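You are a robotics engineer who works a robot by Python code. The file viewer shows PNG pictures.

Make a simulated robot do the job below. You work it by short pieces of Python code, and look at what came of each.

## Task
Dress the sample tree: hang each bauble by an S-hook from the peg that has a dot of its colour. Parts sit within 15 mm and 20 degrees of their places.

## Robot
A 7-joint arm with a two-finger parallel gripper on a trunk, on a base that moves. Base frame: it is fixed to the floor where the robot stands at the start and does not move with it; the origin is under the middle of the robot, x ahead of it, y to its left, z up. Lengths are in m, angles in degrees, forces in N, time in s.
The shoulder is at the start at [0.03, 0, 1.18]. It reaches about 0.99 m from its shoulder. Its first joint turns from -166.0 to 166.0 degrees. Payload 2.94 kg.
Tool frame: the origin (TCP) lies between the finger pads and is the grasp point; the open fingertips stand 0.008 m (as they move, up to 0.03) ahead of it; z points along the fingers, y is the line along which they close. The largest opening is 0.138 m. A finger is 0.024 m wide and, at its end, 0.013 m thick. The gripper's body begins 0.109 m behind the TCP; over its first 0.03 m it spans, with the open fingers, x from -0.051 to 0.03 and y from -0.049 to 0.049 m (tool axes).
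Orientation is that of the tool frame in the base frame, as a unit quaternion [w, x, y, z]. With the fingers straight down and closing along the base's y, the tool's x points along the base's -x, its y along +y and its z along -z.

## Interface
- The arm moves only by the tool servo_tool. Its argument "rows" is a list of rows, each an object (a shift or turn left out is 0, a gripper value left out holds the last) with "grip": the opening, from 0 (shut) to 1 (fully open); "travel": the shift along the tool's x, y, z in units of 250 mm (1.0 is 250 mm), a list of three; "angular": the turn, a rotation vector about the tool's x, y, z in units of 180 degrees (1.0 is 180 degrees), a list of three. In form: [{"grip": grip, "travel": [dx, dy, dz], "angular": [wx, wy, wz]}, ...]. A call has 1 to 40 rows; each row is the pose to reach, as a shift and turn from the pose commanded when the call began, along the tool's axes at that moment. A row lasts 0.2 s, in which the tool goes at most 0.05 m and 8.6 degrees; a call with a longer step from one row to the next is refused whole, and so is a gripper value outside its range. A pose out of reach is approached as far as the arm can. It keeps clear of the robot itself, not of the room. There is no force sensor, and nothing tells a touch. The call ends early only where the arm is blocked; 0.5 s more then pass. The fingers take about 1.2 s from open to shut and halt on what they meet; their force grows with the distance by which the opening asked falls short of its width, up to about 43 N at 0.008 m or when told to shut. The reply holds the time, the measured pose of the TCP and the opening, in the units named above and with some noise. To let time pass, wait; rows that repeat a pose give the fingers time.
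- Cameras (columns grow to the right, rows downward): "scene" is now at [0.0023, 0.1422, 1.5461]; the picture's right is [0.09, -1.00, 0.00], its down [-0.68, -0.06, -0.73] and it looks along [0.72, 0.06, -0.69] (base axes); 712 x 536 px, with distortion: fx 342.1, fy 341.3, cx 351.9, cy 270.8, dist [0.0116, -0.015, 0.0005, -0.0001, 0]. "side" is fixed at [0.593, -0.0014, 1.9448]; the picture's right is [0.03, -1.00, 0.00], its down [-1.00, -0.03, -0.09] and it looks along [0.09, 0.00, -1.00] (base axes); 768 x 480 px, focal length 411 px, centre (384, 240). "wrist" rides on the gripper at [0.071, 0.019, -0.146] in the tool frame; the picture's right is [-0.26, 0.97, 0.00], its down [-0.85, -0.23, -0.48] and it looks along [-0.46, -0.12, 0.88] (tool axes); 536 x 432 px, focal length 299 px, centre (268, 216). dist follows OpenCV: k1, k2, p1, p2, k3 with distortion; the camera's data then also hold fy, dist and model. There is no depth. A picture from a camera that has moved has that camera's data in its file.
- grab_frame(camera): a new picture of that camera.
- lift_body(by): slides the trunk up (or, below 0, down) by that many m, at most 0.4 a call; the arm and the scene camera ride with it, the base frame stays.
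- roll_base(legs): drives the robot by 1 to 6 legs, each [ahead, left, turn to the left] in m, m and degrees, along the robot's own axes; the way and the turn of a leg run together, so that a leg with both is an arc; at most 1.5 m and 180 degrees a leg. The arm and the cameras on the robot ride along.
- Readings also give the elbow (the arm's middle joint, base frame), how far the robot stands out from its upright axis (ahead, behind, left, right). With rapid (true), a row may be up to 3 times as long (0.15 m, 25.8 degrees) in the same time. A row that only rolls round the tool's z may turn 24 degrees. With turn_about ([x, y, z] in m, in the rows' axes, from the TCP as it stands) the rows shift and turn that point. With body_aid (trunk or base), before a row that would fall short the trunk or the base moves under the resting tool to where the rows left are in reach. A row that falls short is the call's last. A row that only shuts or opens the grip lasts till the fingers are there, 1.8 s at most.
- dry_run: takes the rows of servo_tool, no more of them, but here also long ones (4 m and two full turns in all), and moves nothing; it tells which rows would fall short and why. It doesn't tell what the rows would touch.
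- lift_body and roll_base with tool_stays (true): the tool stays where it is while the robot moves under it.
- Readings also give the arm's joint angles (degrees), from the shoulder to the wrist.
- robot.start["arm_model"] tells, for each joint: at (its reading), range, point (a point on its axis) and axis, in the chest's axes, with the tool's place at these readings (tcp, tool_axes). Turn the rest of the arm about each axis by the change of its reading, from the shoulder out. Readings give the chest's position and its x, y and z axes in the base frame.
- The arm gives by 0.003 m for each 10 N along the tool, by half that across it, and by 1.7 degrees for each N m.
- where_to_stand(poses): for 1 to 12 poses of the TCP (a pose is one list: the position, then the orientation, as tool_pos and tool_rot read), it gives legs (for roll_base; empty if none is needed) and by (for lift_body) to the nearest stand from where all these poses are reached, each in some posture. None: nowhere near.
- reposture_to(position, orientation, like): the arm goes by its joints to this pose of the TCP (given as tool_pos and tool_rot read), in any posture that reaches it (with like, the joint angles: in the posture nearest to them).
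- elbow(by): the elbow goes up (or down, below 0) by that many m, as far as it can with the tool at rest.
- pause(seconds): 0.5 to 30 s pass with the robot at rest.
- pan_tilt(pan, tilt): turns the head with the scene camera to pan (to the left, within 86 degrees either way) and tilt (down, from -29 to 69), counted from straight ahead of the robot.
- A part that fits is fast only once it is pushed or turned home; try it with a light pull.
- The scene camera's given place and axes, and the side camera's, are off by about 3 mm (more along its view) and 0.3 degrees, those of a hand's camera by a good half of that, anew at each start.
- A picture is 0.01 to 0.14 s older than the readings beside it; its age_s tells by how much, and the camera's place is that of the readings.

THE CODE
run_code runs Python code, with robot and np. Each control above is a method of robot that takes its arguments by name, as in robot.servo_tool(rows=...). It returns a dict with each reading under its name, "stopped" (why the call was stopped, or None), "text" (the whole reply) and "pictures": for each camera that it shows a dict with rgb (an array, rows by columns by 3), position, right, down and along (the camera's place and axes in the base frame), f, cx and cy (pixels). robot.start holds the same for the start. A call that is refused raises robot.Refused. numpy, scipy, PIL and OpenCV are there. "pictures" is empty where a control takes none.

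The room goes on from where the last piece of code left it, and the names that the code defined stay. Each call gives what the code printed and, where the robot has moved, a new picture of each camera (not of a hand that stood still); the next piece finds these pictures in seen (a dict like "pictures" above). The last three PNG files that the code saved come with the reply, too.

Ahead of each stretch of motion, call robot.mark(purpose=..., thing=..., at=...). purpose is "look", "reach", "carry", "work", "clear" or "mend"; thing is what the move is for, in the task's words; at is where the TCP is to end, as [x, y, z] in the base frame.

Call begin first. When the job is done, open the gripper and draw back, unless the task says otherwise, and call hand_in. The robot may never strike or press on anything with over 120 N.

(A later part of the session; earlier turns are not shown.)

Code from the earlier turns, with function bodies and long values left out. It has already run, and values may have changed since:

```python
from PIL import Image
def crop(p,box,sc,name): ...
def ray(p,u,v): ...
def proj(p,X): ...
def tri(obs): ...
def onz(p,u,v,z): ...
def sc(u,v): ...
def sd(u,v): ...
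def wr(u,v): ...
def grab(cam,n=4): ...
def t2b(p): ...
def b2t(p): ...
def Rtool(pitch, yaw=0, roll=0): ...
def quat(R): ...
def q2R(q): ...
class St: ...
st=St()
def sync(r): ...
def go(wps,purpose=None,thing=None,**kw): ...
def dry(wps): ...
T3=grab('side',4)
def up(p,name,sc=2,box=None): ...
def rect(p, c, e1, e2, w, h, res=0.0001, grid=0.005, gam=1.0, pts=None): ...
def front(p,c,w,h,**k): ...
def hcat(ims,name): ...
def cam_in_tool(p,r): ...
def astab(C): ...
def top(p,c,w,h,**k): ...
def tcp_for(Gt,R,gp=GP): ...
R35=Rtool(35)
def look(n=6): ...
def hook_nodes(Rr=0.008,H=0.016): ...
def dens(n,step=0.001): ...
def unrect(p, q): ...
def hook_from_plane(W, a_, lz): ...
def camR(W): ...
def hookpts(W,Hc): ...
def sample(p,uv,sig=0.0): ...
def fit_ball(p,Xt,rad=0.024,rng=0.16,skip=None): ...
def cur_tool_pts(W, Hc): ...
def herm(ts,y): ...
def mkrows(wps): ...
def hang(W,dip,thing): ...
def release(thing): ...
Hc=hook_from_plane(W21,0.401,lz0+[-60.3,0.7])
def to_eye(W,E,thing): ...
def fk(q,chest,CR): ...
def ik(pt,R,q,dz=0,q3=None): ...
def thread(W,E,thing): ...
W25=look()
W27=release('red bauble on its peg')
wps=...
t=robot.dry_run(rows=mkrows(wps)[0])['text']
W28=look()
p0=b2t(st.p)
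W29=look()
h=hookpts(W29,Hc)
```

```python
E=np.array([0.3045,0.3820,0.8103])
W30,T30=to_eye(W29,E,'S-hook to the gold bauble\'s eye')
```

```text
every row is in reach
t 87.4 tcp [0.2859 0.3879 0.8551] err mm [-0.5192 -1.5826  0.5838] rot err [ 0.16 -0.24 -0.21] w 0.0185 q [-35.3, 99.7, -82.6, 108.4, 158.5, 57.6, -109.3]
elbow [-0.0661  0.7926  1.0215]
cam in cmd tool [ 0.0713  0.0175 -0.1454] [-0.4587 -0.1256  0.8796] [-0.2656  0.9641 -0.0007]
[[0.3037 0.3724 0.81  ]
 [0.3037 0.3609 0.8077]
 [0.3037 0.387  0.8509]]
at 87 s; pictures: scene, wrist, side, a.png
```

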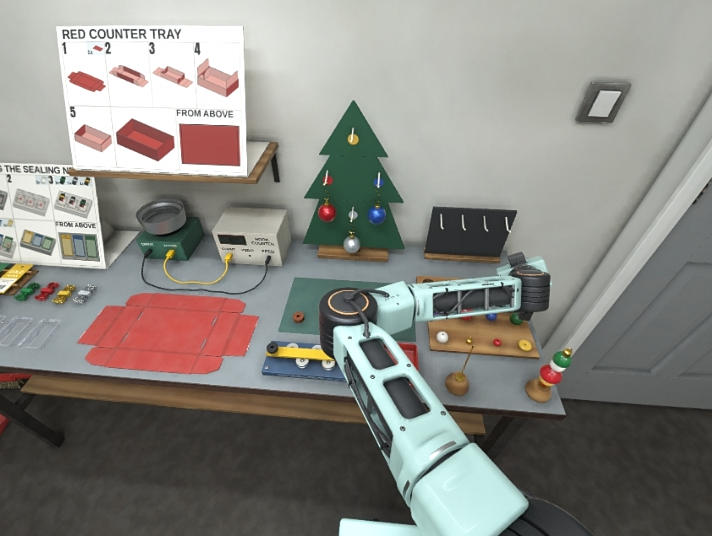

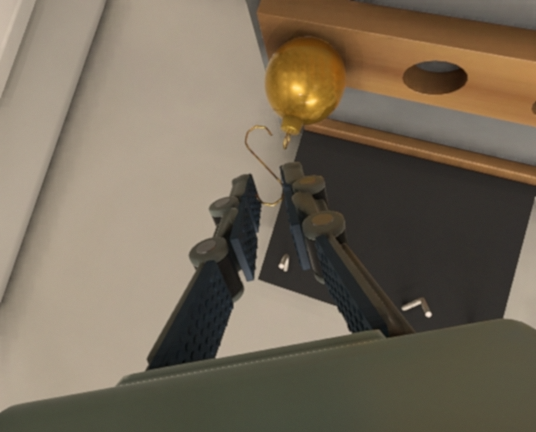

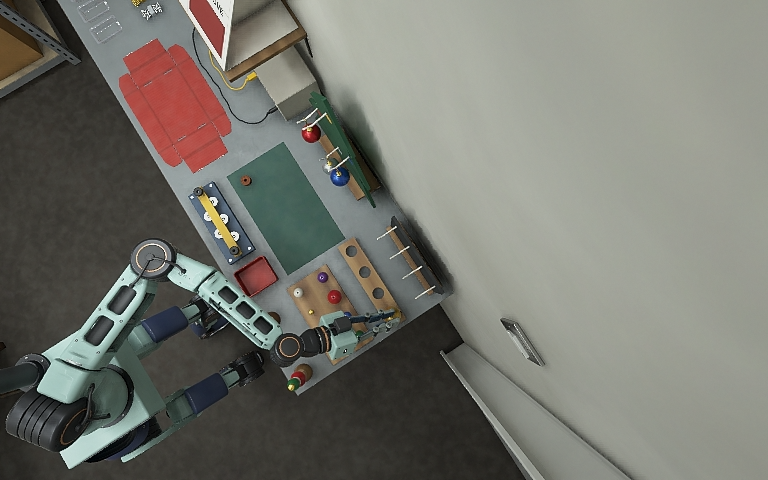

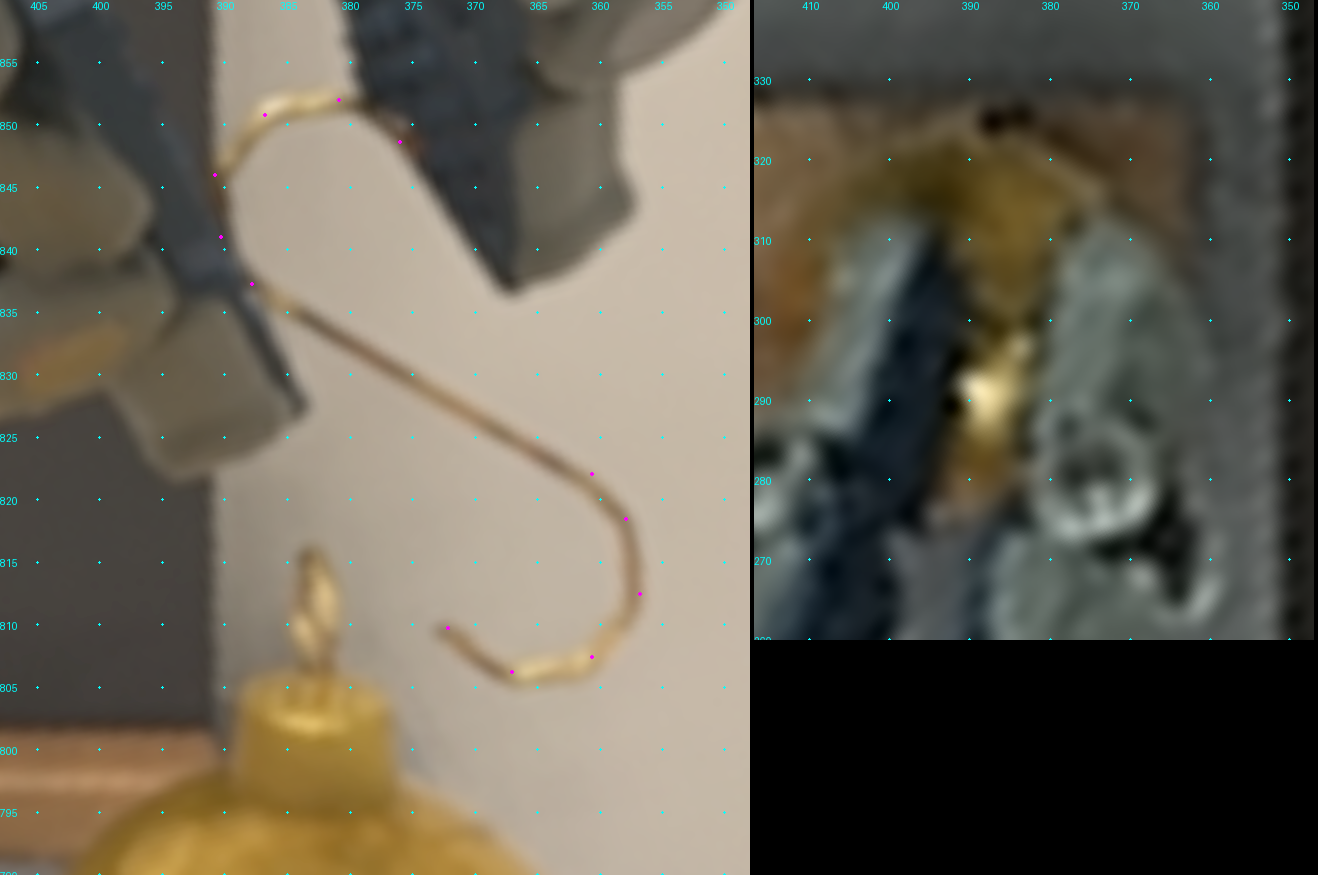

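```python
E=np.array([0.3046,0.3828,0.8101])
r=thread(W30,E,'S-hook through the gold bauble\'s eye, and lift')
W31=look()
h=hookpts(W31,Hc);print(h[[0,1,2,9]])
hcat([front(W31,(h[2][0],E[1],0.865),0.08,0.13,res=0.00015,gam=0.8,pts=h)],'a.png')
```

```text
every row is in reach
t 91.8 tcp [0.2855 0.3817 0.9242] err mm [-1.8999 -2.4863 -0.7422] rot err [-0.06 -0.01 -0.05] w 0.0185 q [-22.0, 82.3, -81.7, 103.3, 140.5, 76.0, -92.4]
cam in cmd tool [ 0.0719  0.0169 -0.147 ] [-0.4591 -0.1293  0.8789] [-0.2638  0.9646  0.0041]
[[0.303  0.3901 0.8784]
 [0.303  0.3874 0.8728]
 [0.3029 0.3813 0.8707]
 [0.3029 0.3825 0.9211]]
at 92 s; pictures: scene, wrist, side, a.png
```

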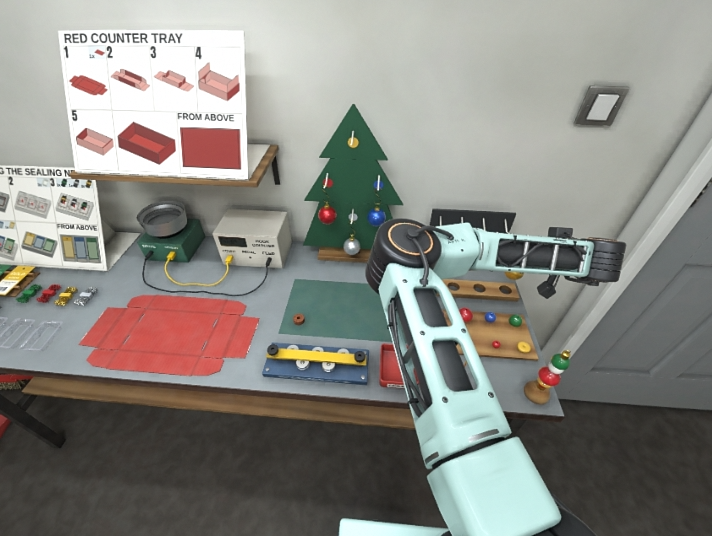

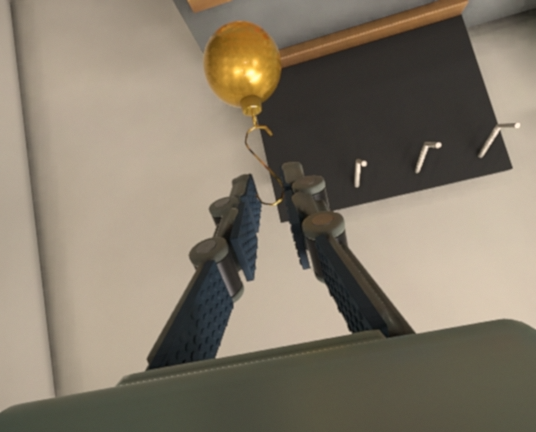

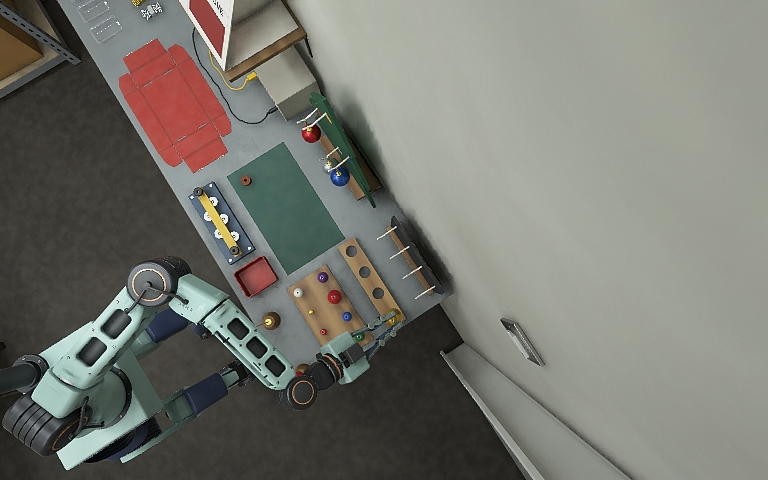

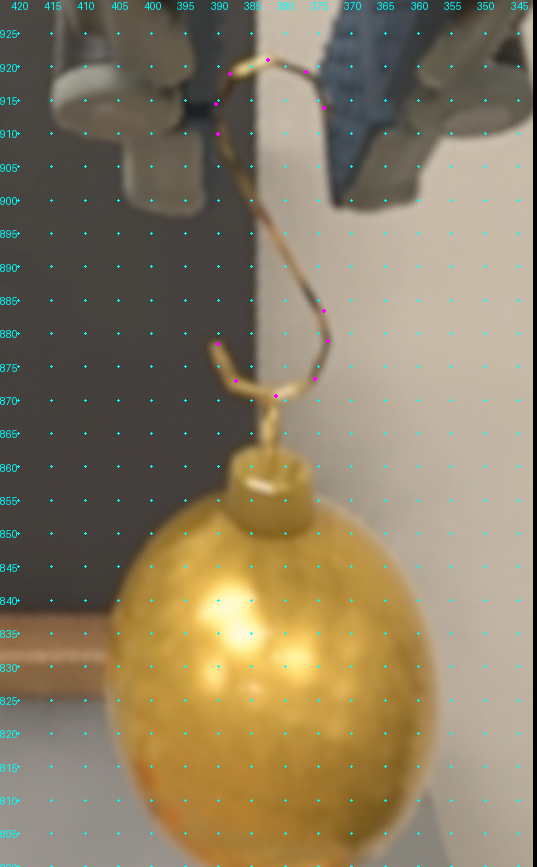

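```python
Ht=cur_tool_pts(W31,Hc)
wps=[(tcp_for((0.305,0.57,1.025),R35,Ht[9]),R35,None,8),(tcp_for((0.312,0.77,1.125),R35,Ht[9]),R35,None,7),(tcp_for((0.345,0.827,1.140),R35,Ht[9]),R35,None,6)]
t=robot.dry_run(rows=mkrows(wps+[(tcp_for((0.385,0.826,1.129),R35,Ht[9]),R35,None,4)])[0])['text'];print(t);assert t.startswith('every row')
r=go(wps,'carry','gold bauble to the gold peg')
W32=look();T32=grab('side',6)
h=hookpts(W32,Hc);print(h[[0,1,2,9]])
hcat([front(W32,(0.385,0.826,1.12),0.06,0.08,gam=0.8,pts=h),top(T32,(0.375,0.826,1.133),0.08,0.11,res=0.000125,grid=0.01)],'a.png')
```

```text
every row is in reach
t 96.4 tcp [0.3294 0.8261 1.1441] err mm [-0.0401 -2.5125  0.2467] rot err [-0.17 -0.01 -0.17] w 0.0185 q [-68.5, 73.6, -104.1, 86.2, 95.6, 53.5, -25.9]
cam in cmd tool [ 0.0705  0.0171 -0.1456] [-0.4597 -0.1285  0.8787] [-0.262   0.965   0.0042]
[[0.347  0.8348 1.0977]
 [0.347  0.8321 1.0921]
 [0.347  0.826  1.09  ]
 [0.347  0.8273 1.1404]]
at 96 s; pictures: scene, wrist, side, a.png
```

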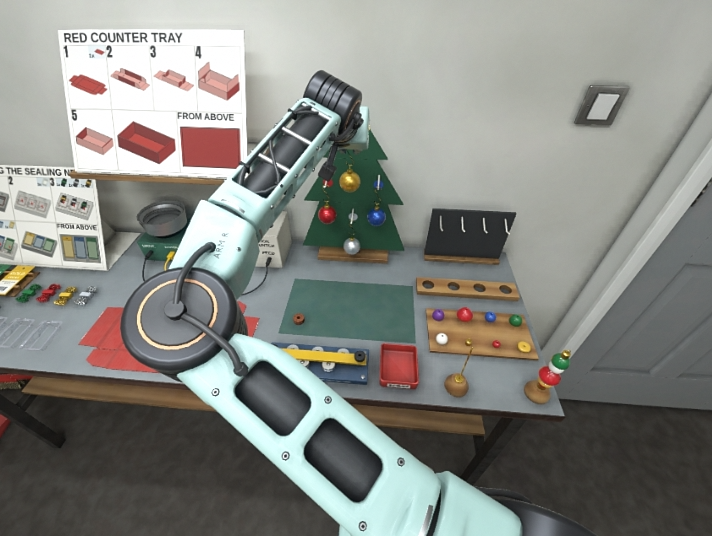

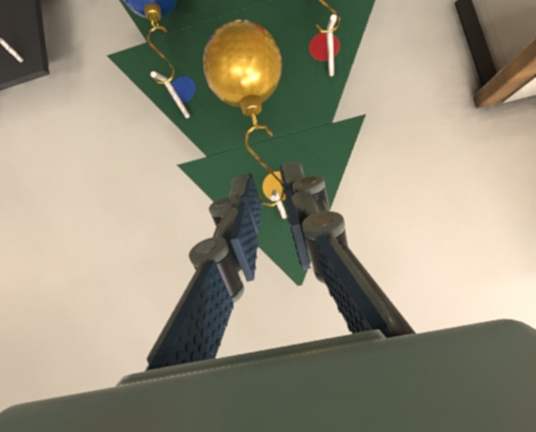

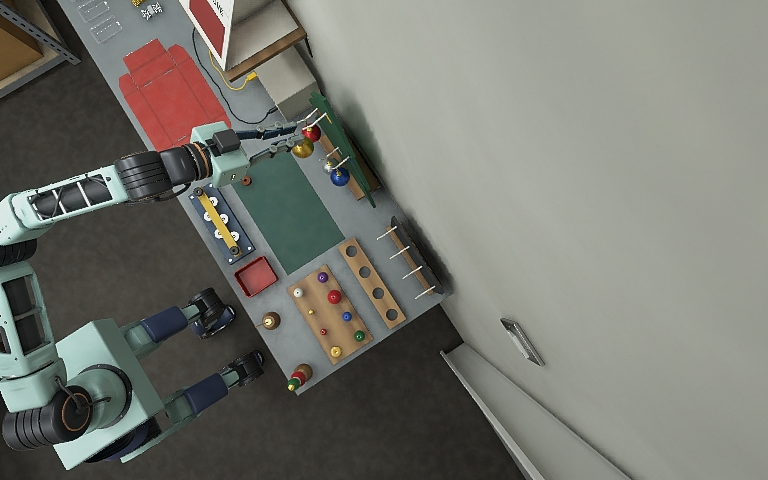

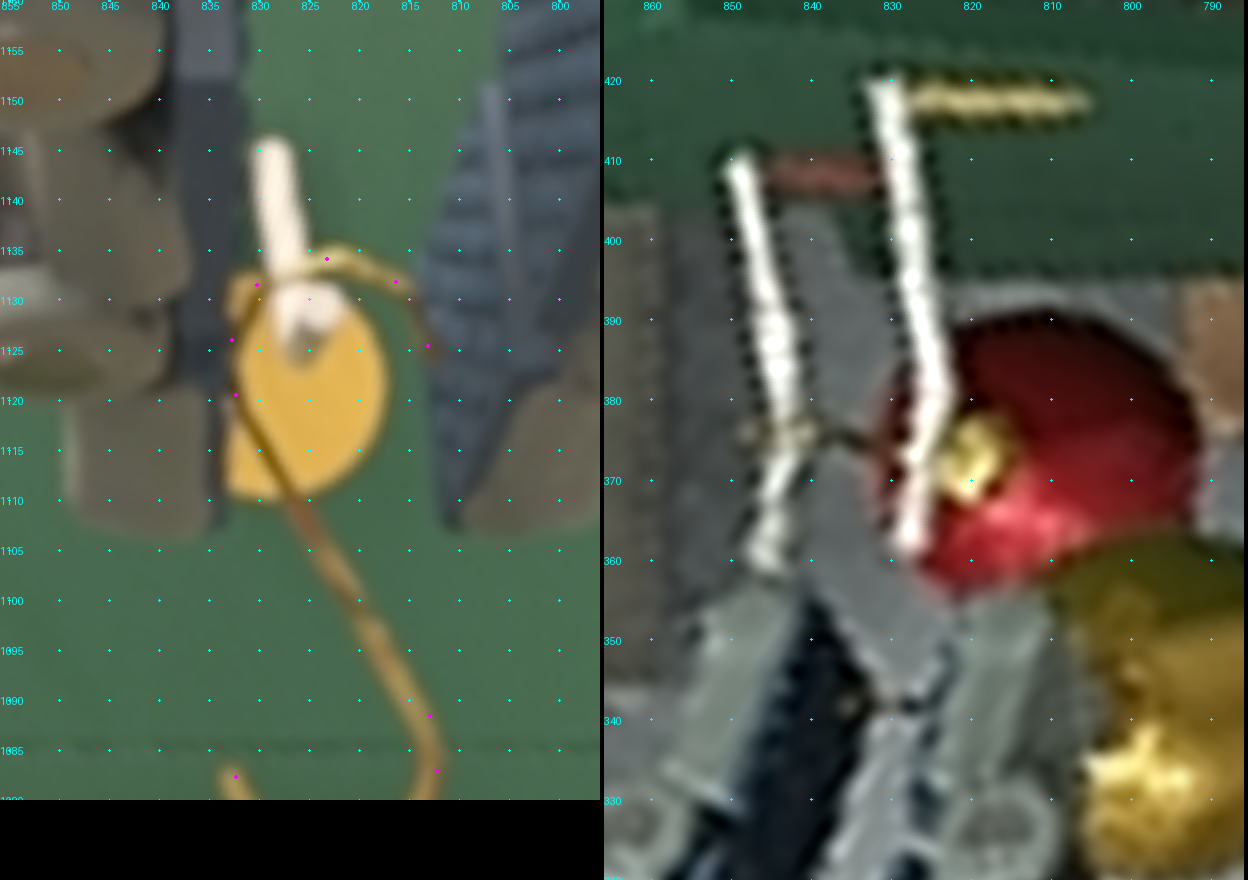

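```python
W33=hang(W32,(0.3847,0.8262,1.1257),'gold bauble onto the gold peg')
```

```text
t 98.4 tcp [0.3663 0.8264 1.1329] err mm [-0.8391 -1.2214 -0.0568] rot err [ 0.02 -0.03 -0.19] w 0.0185 q [-62.6, 74.7, -101.9, 78.5, 96.3, 52.4, -23.2]
cam in cmd tool [ 0.0711  0.0177 -0.1461] [-0.4604 -0.1287  0.8783] [-0.263   0.9648  0.0036]
[[0.384  0.8344 1.0868]
 [0.3841 0.8317 1.0812]
 [0.384  0.8256 1.0791]
 [0.384  0.8268 1.1295]]
at 98 s; pictures: scene, wrist, side, a.png
```

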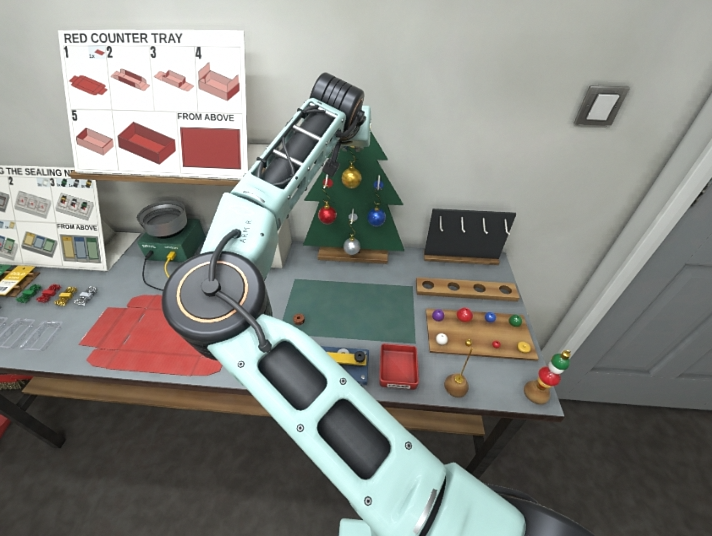

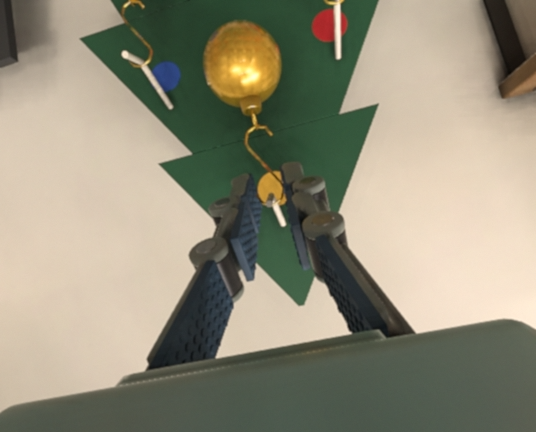

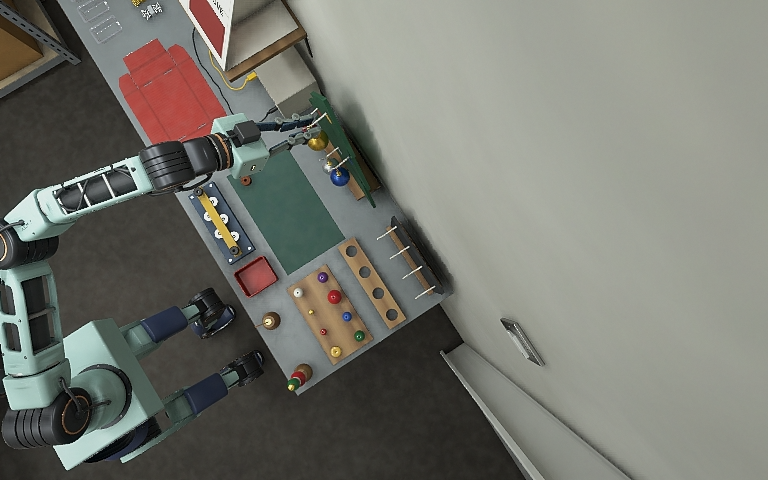

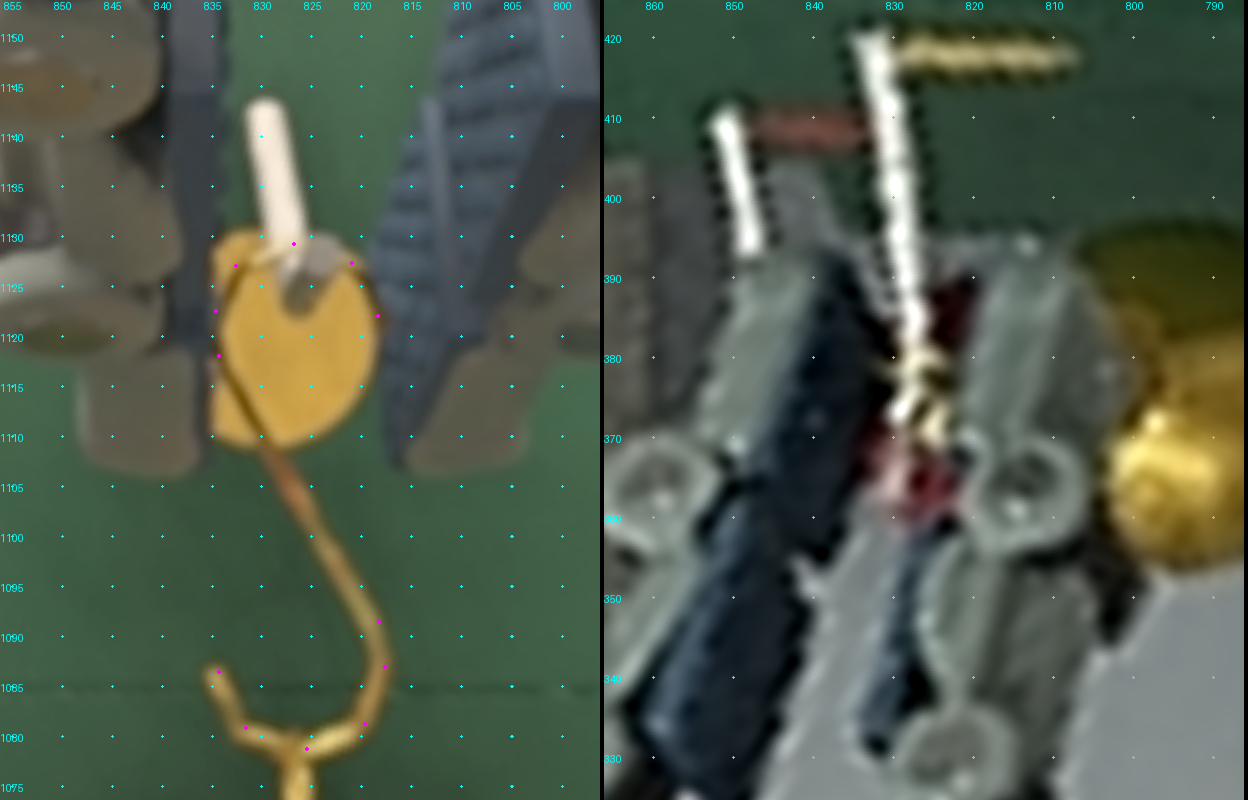

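```python
p0=b2t(st.p)
wps=[(None,None,0.22,1),(p0+[-0.055,0,0.003],None,None,3),(p0+[-0.19,0,-0.05],None,1.0,6)]
dry(wps)
r=go(wps,'clear','gold bauble on its peg')
W34=look(4);S34=grab('scene',4)
hcat([front(W34,(0.385,0.826,0.975),0.24,0.38,res=0.0004,gam=0.8,grid=None),front(S34,(0.382,0.826,0.975),0.24,0.38,res=0.0004,gam=0.9,grid=None)],'a.png')
T34=grab('side',3)
d=np.abs(T34['rgb'].astype(int)-T3['rgb'].astype(int)).sum(2).clip(0,255).astype(np.uint8)
Image.fromarray(d).resize((1152,720)).save('b.png')
```

```text
every row is in reach
t 101.1 tcp [0.1773 0.8269 1.0826] err mm [ 0.1833 -0.6362 -0.3568] rot err [ 0.23 -0.33 -0.03] w 0.1373 q [-93.3, 78.4, -107.2, 119.5, 102.0, 51.7, -37.6]
cam in cmd tool [ 0.0705  0.0162 -0.1456] [-0.461  -0.1261  0.8784] [-0.2659  0.964  -0.0013]
at 101 s; pictures: scene, wrist, side, a.png, b.png
```

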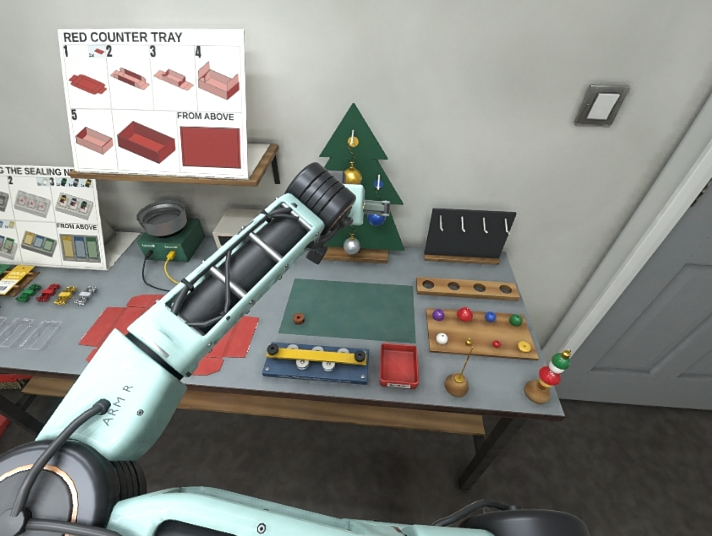

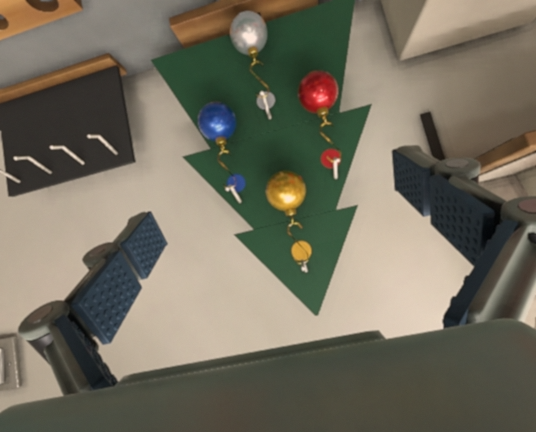

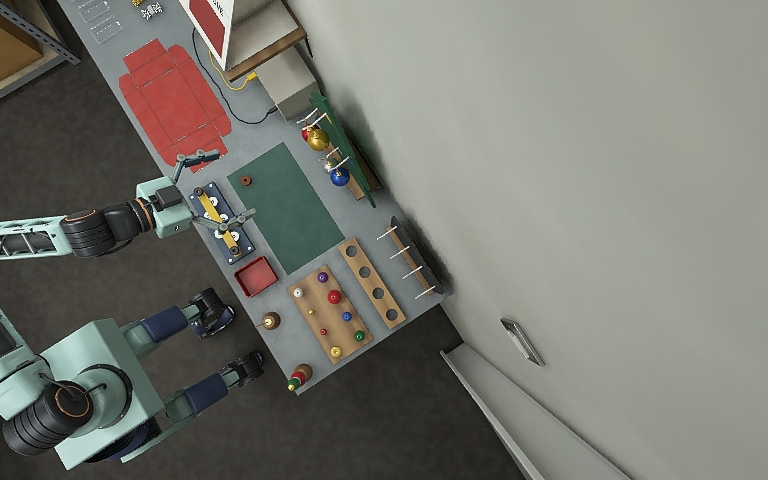

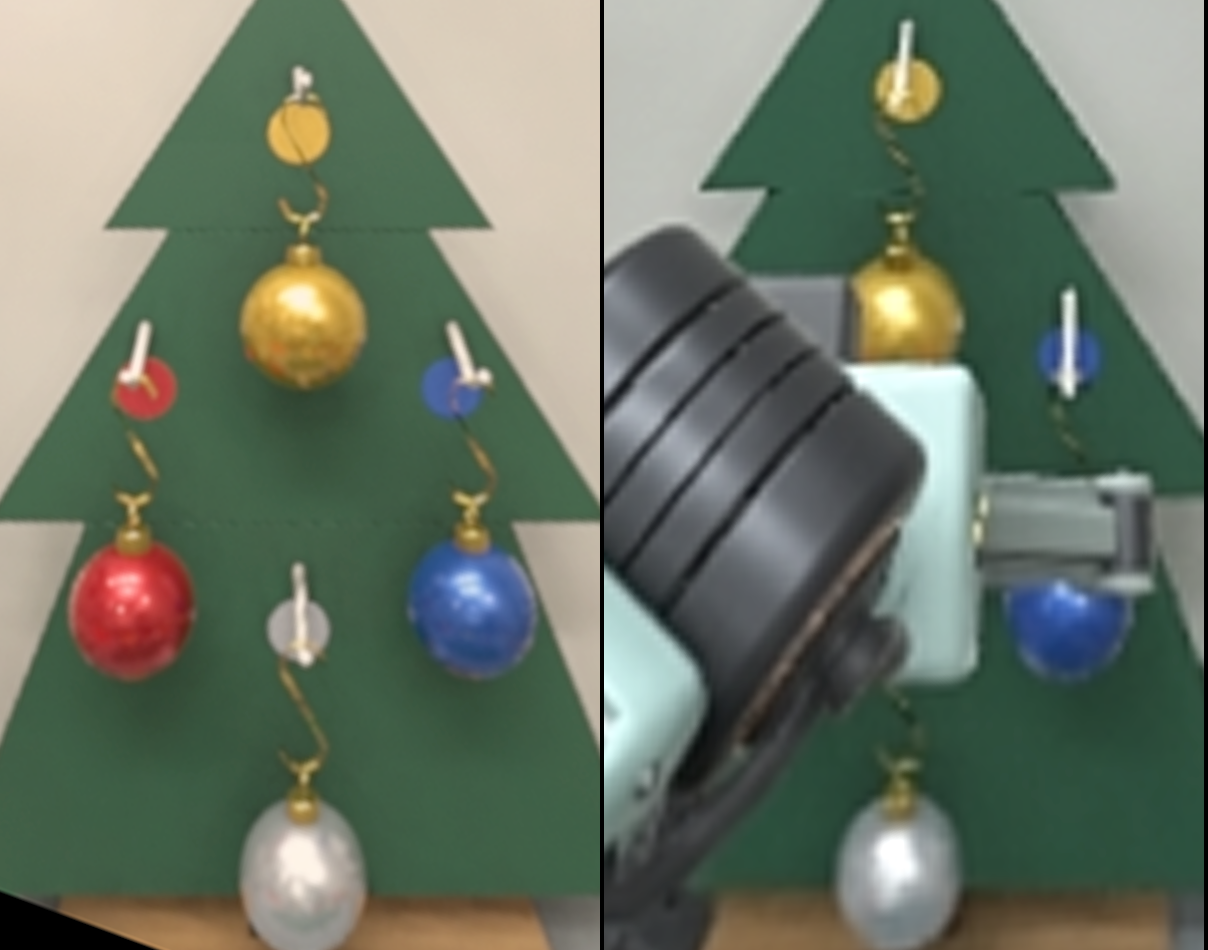

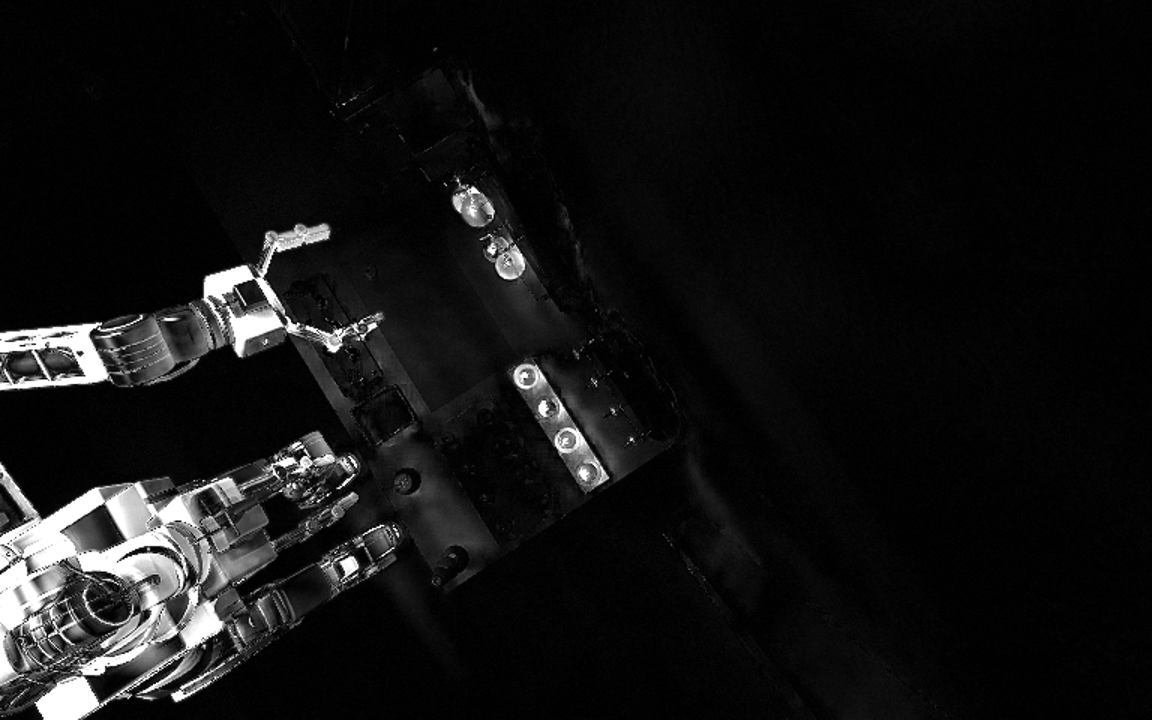

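Request:
hand_in()

```text
Handed in.
```

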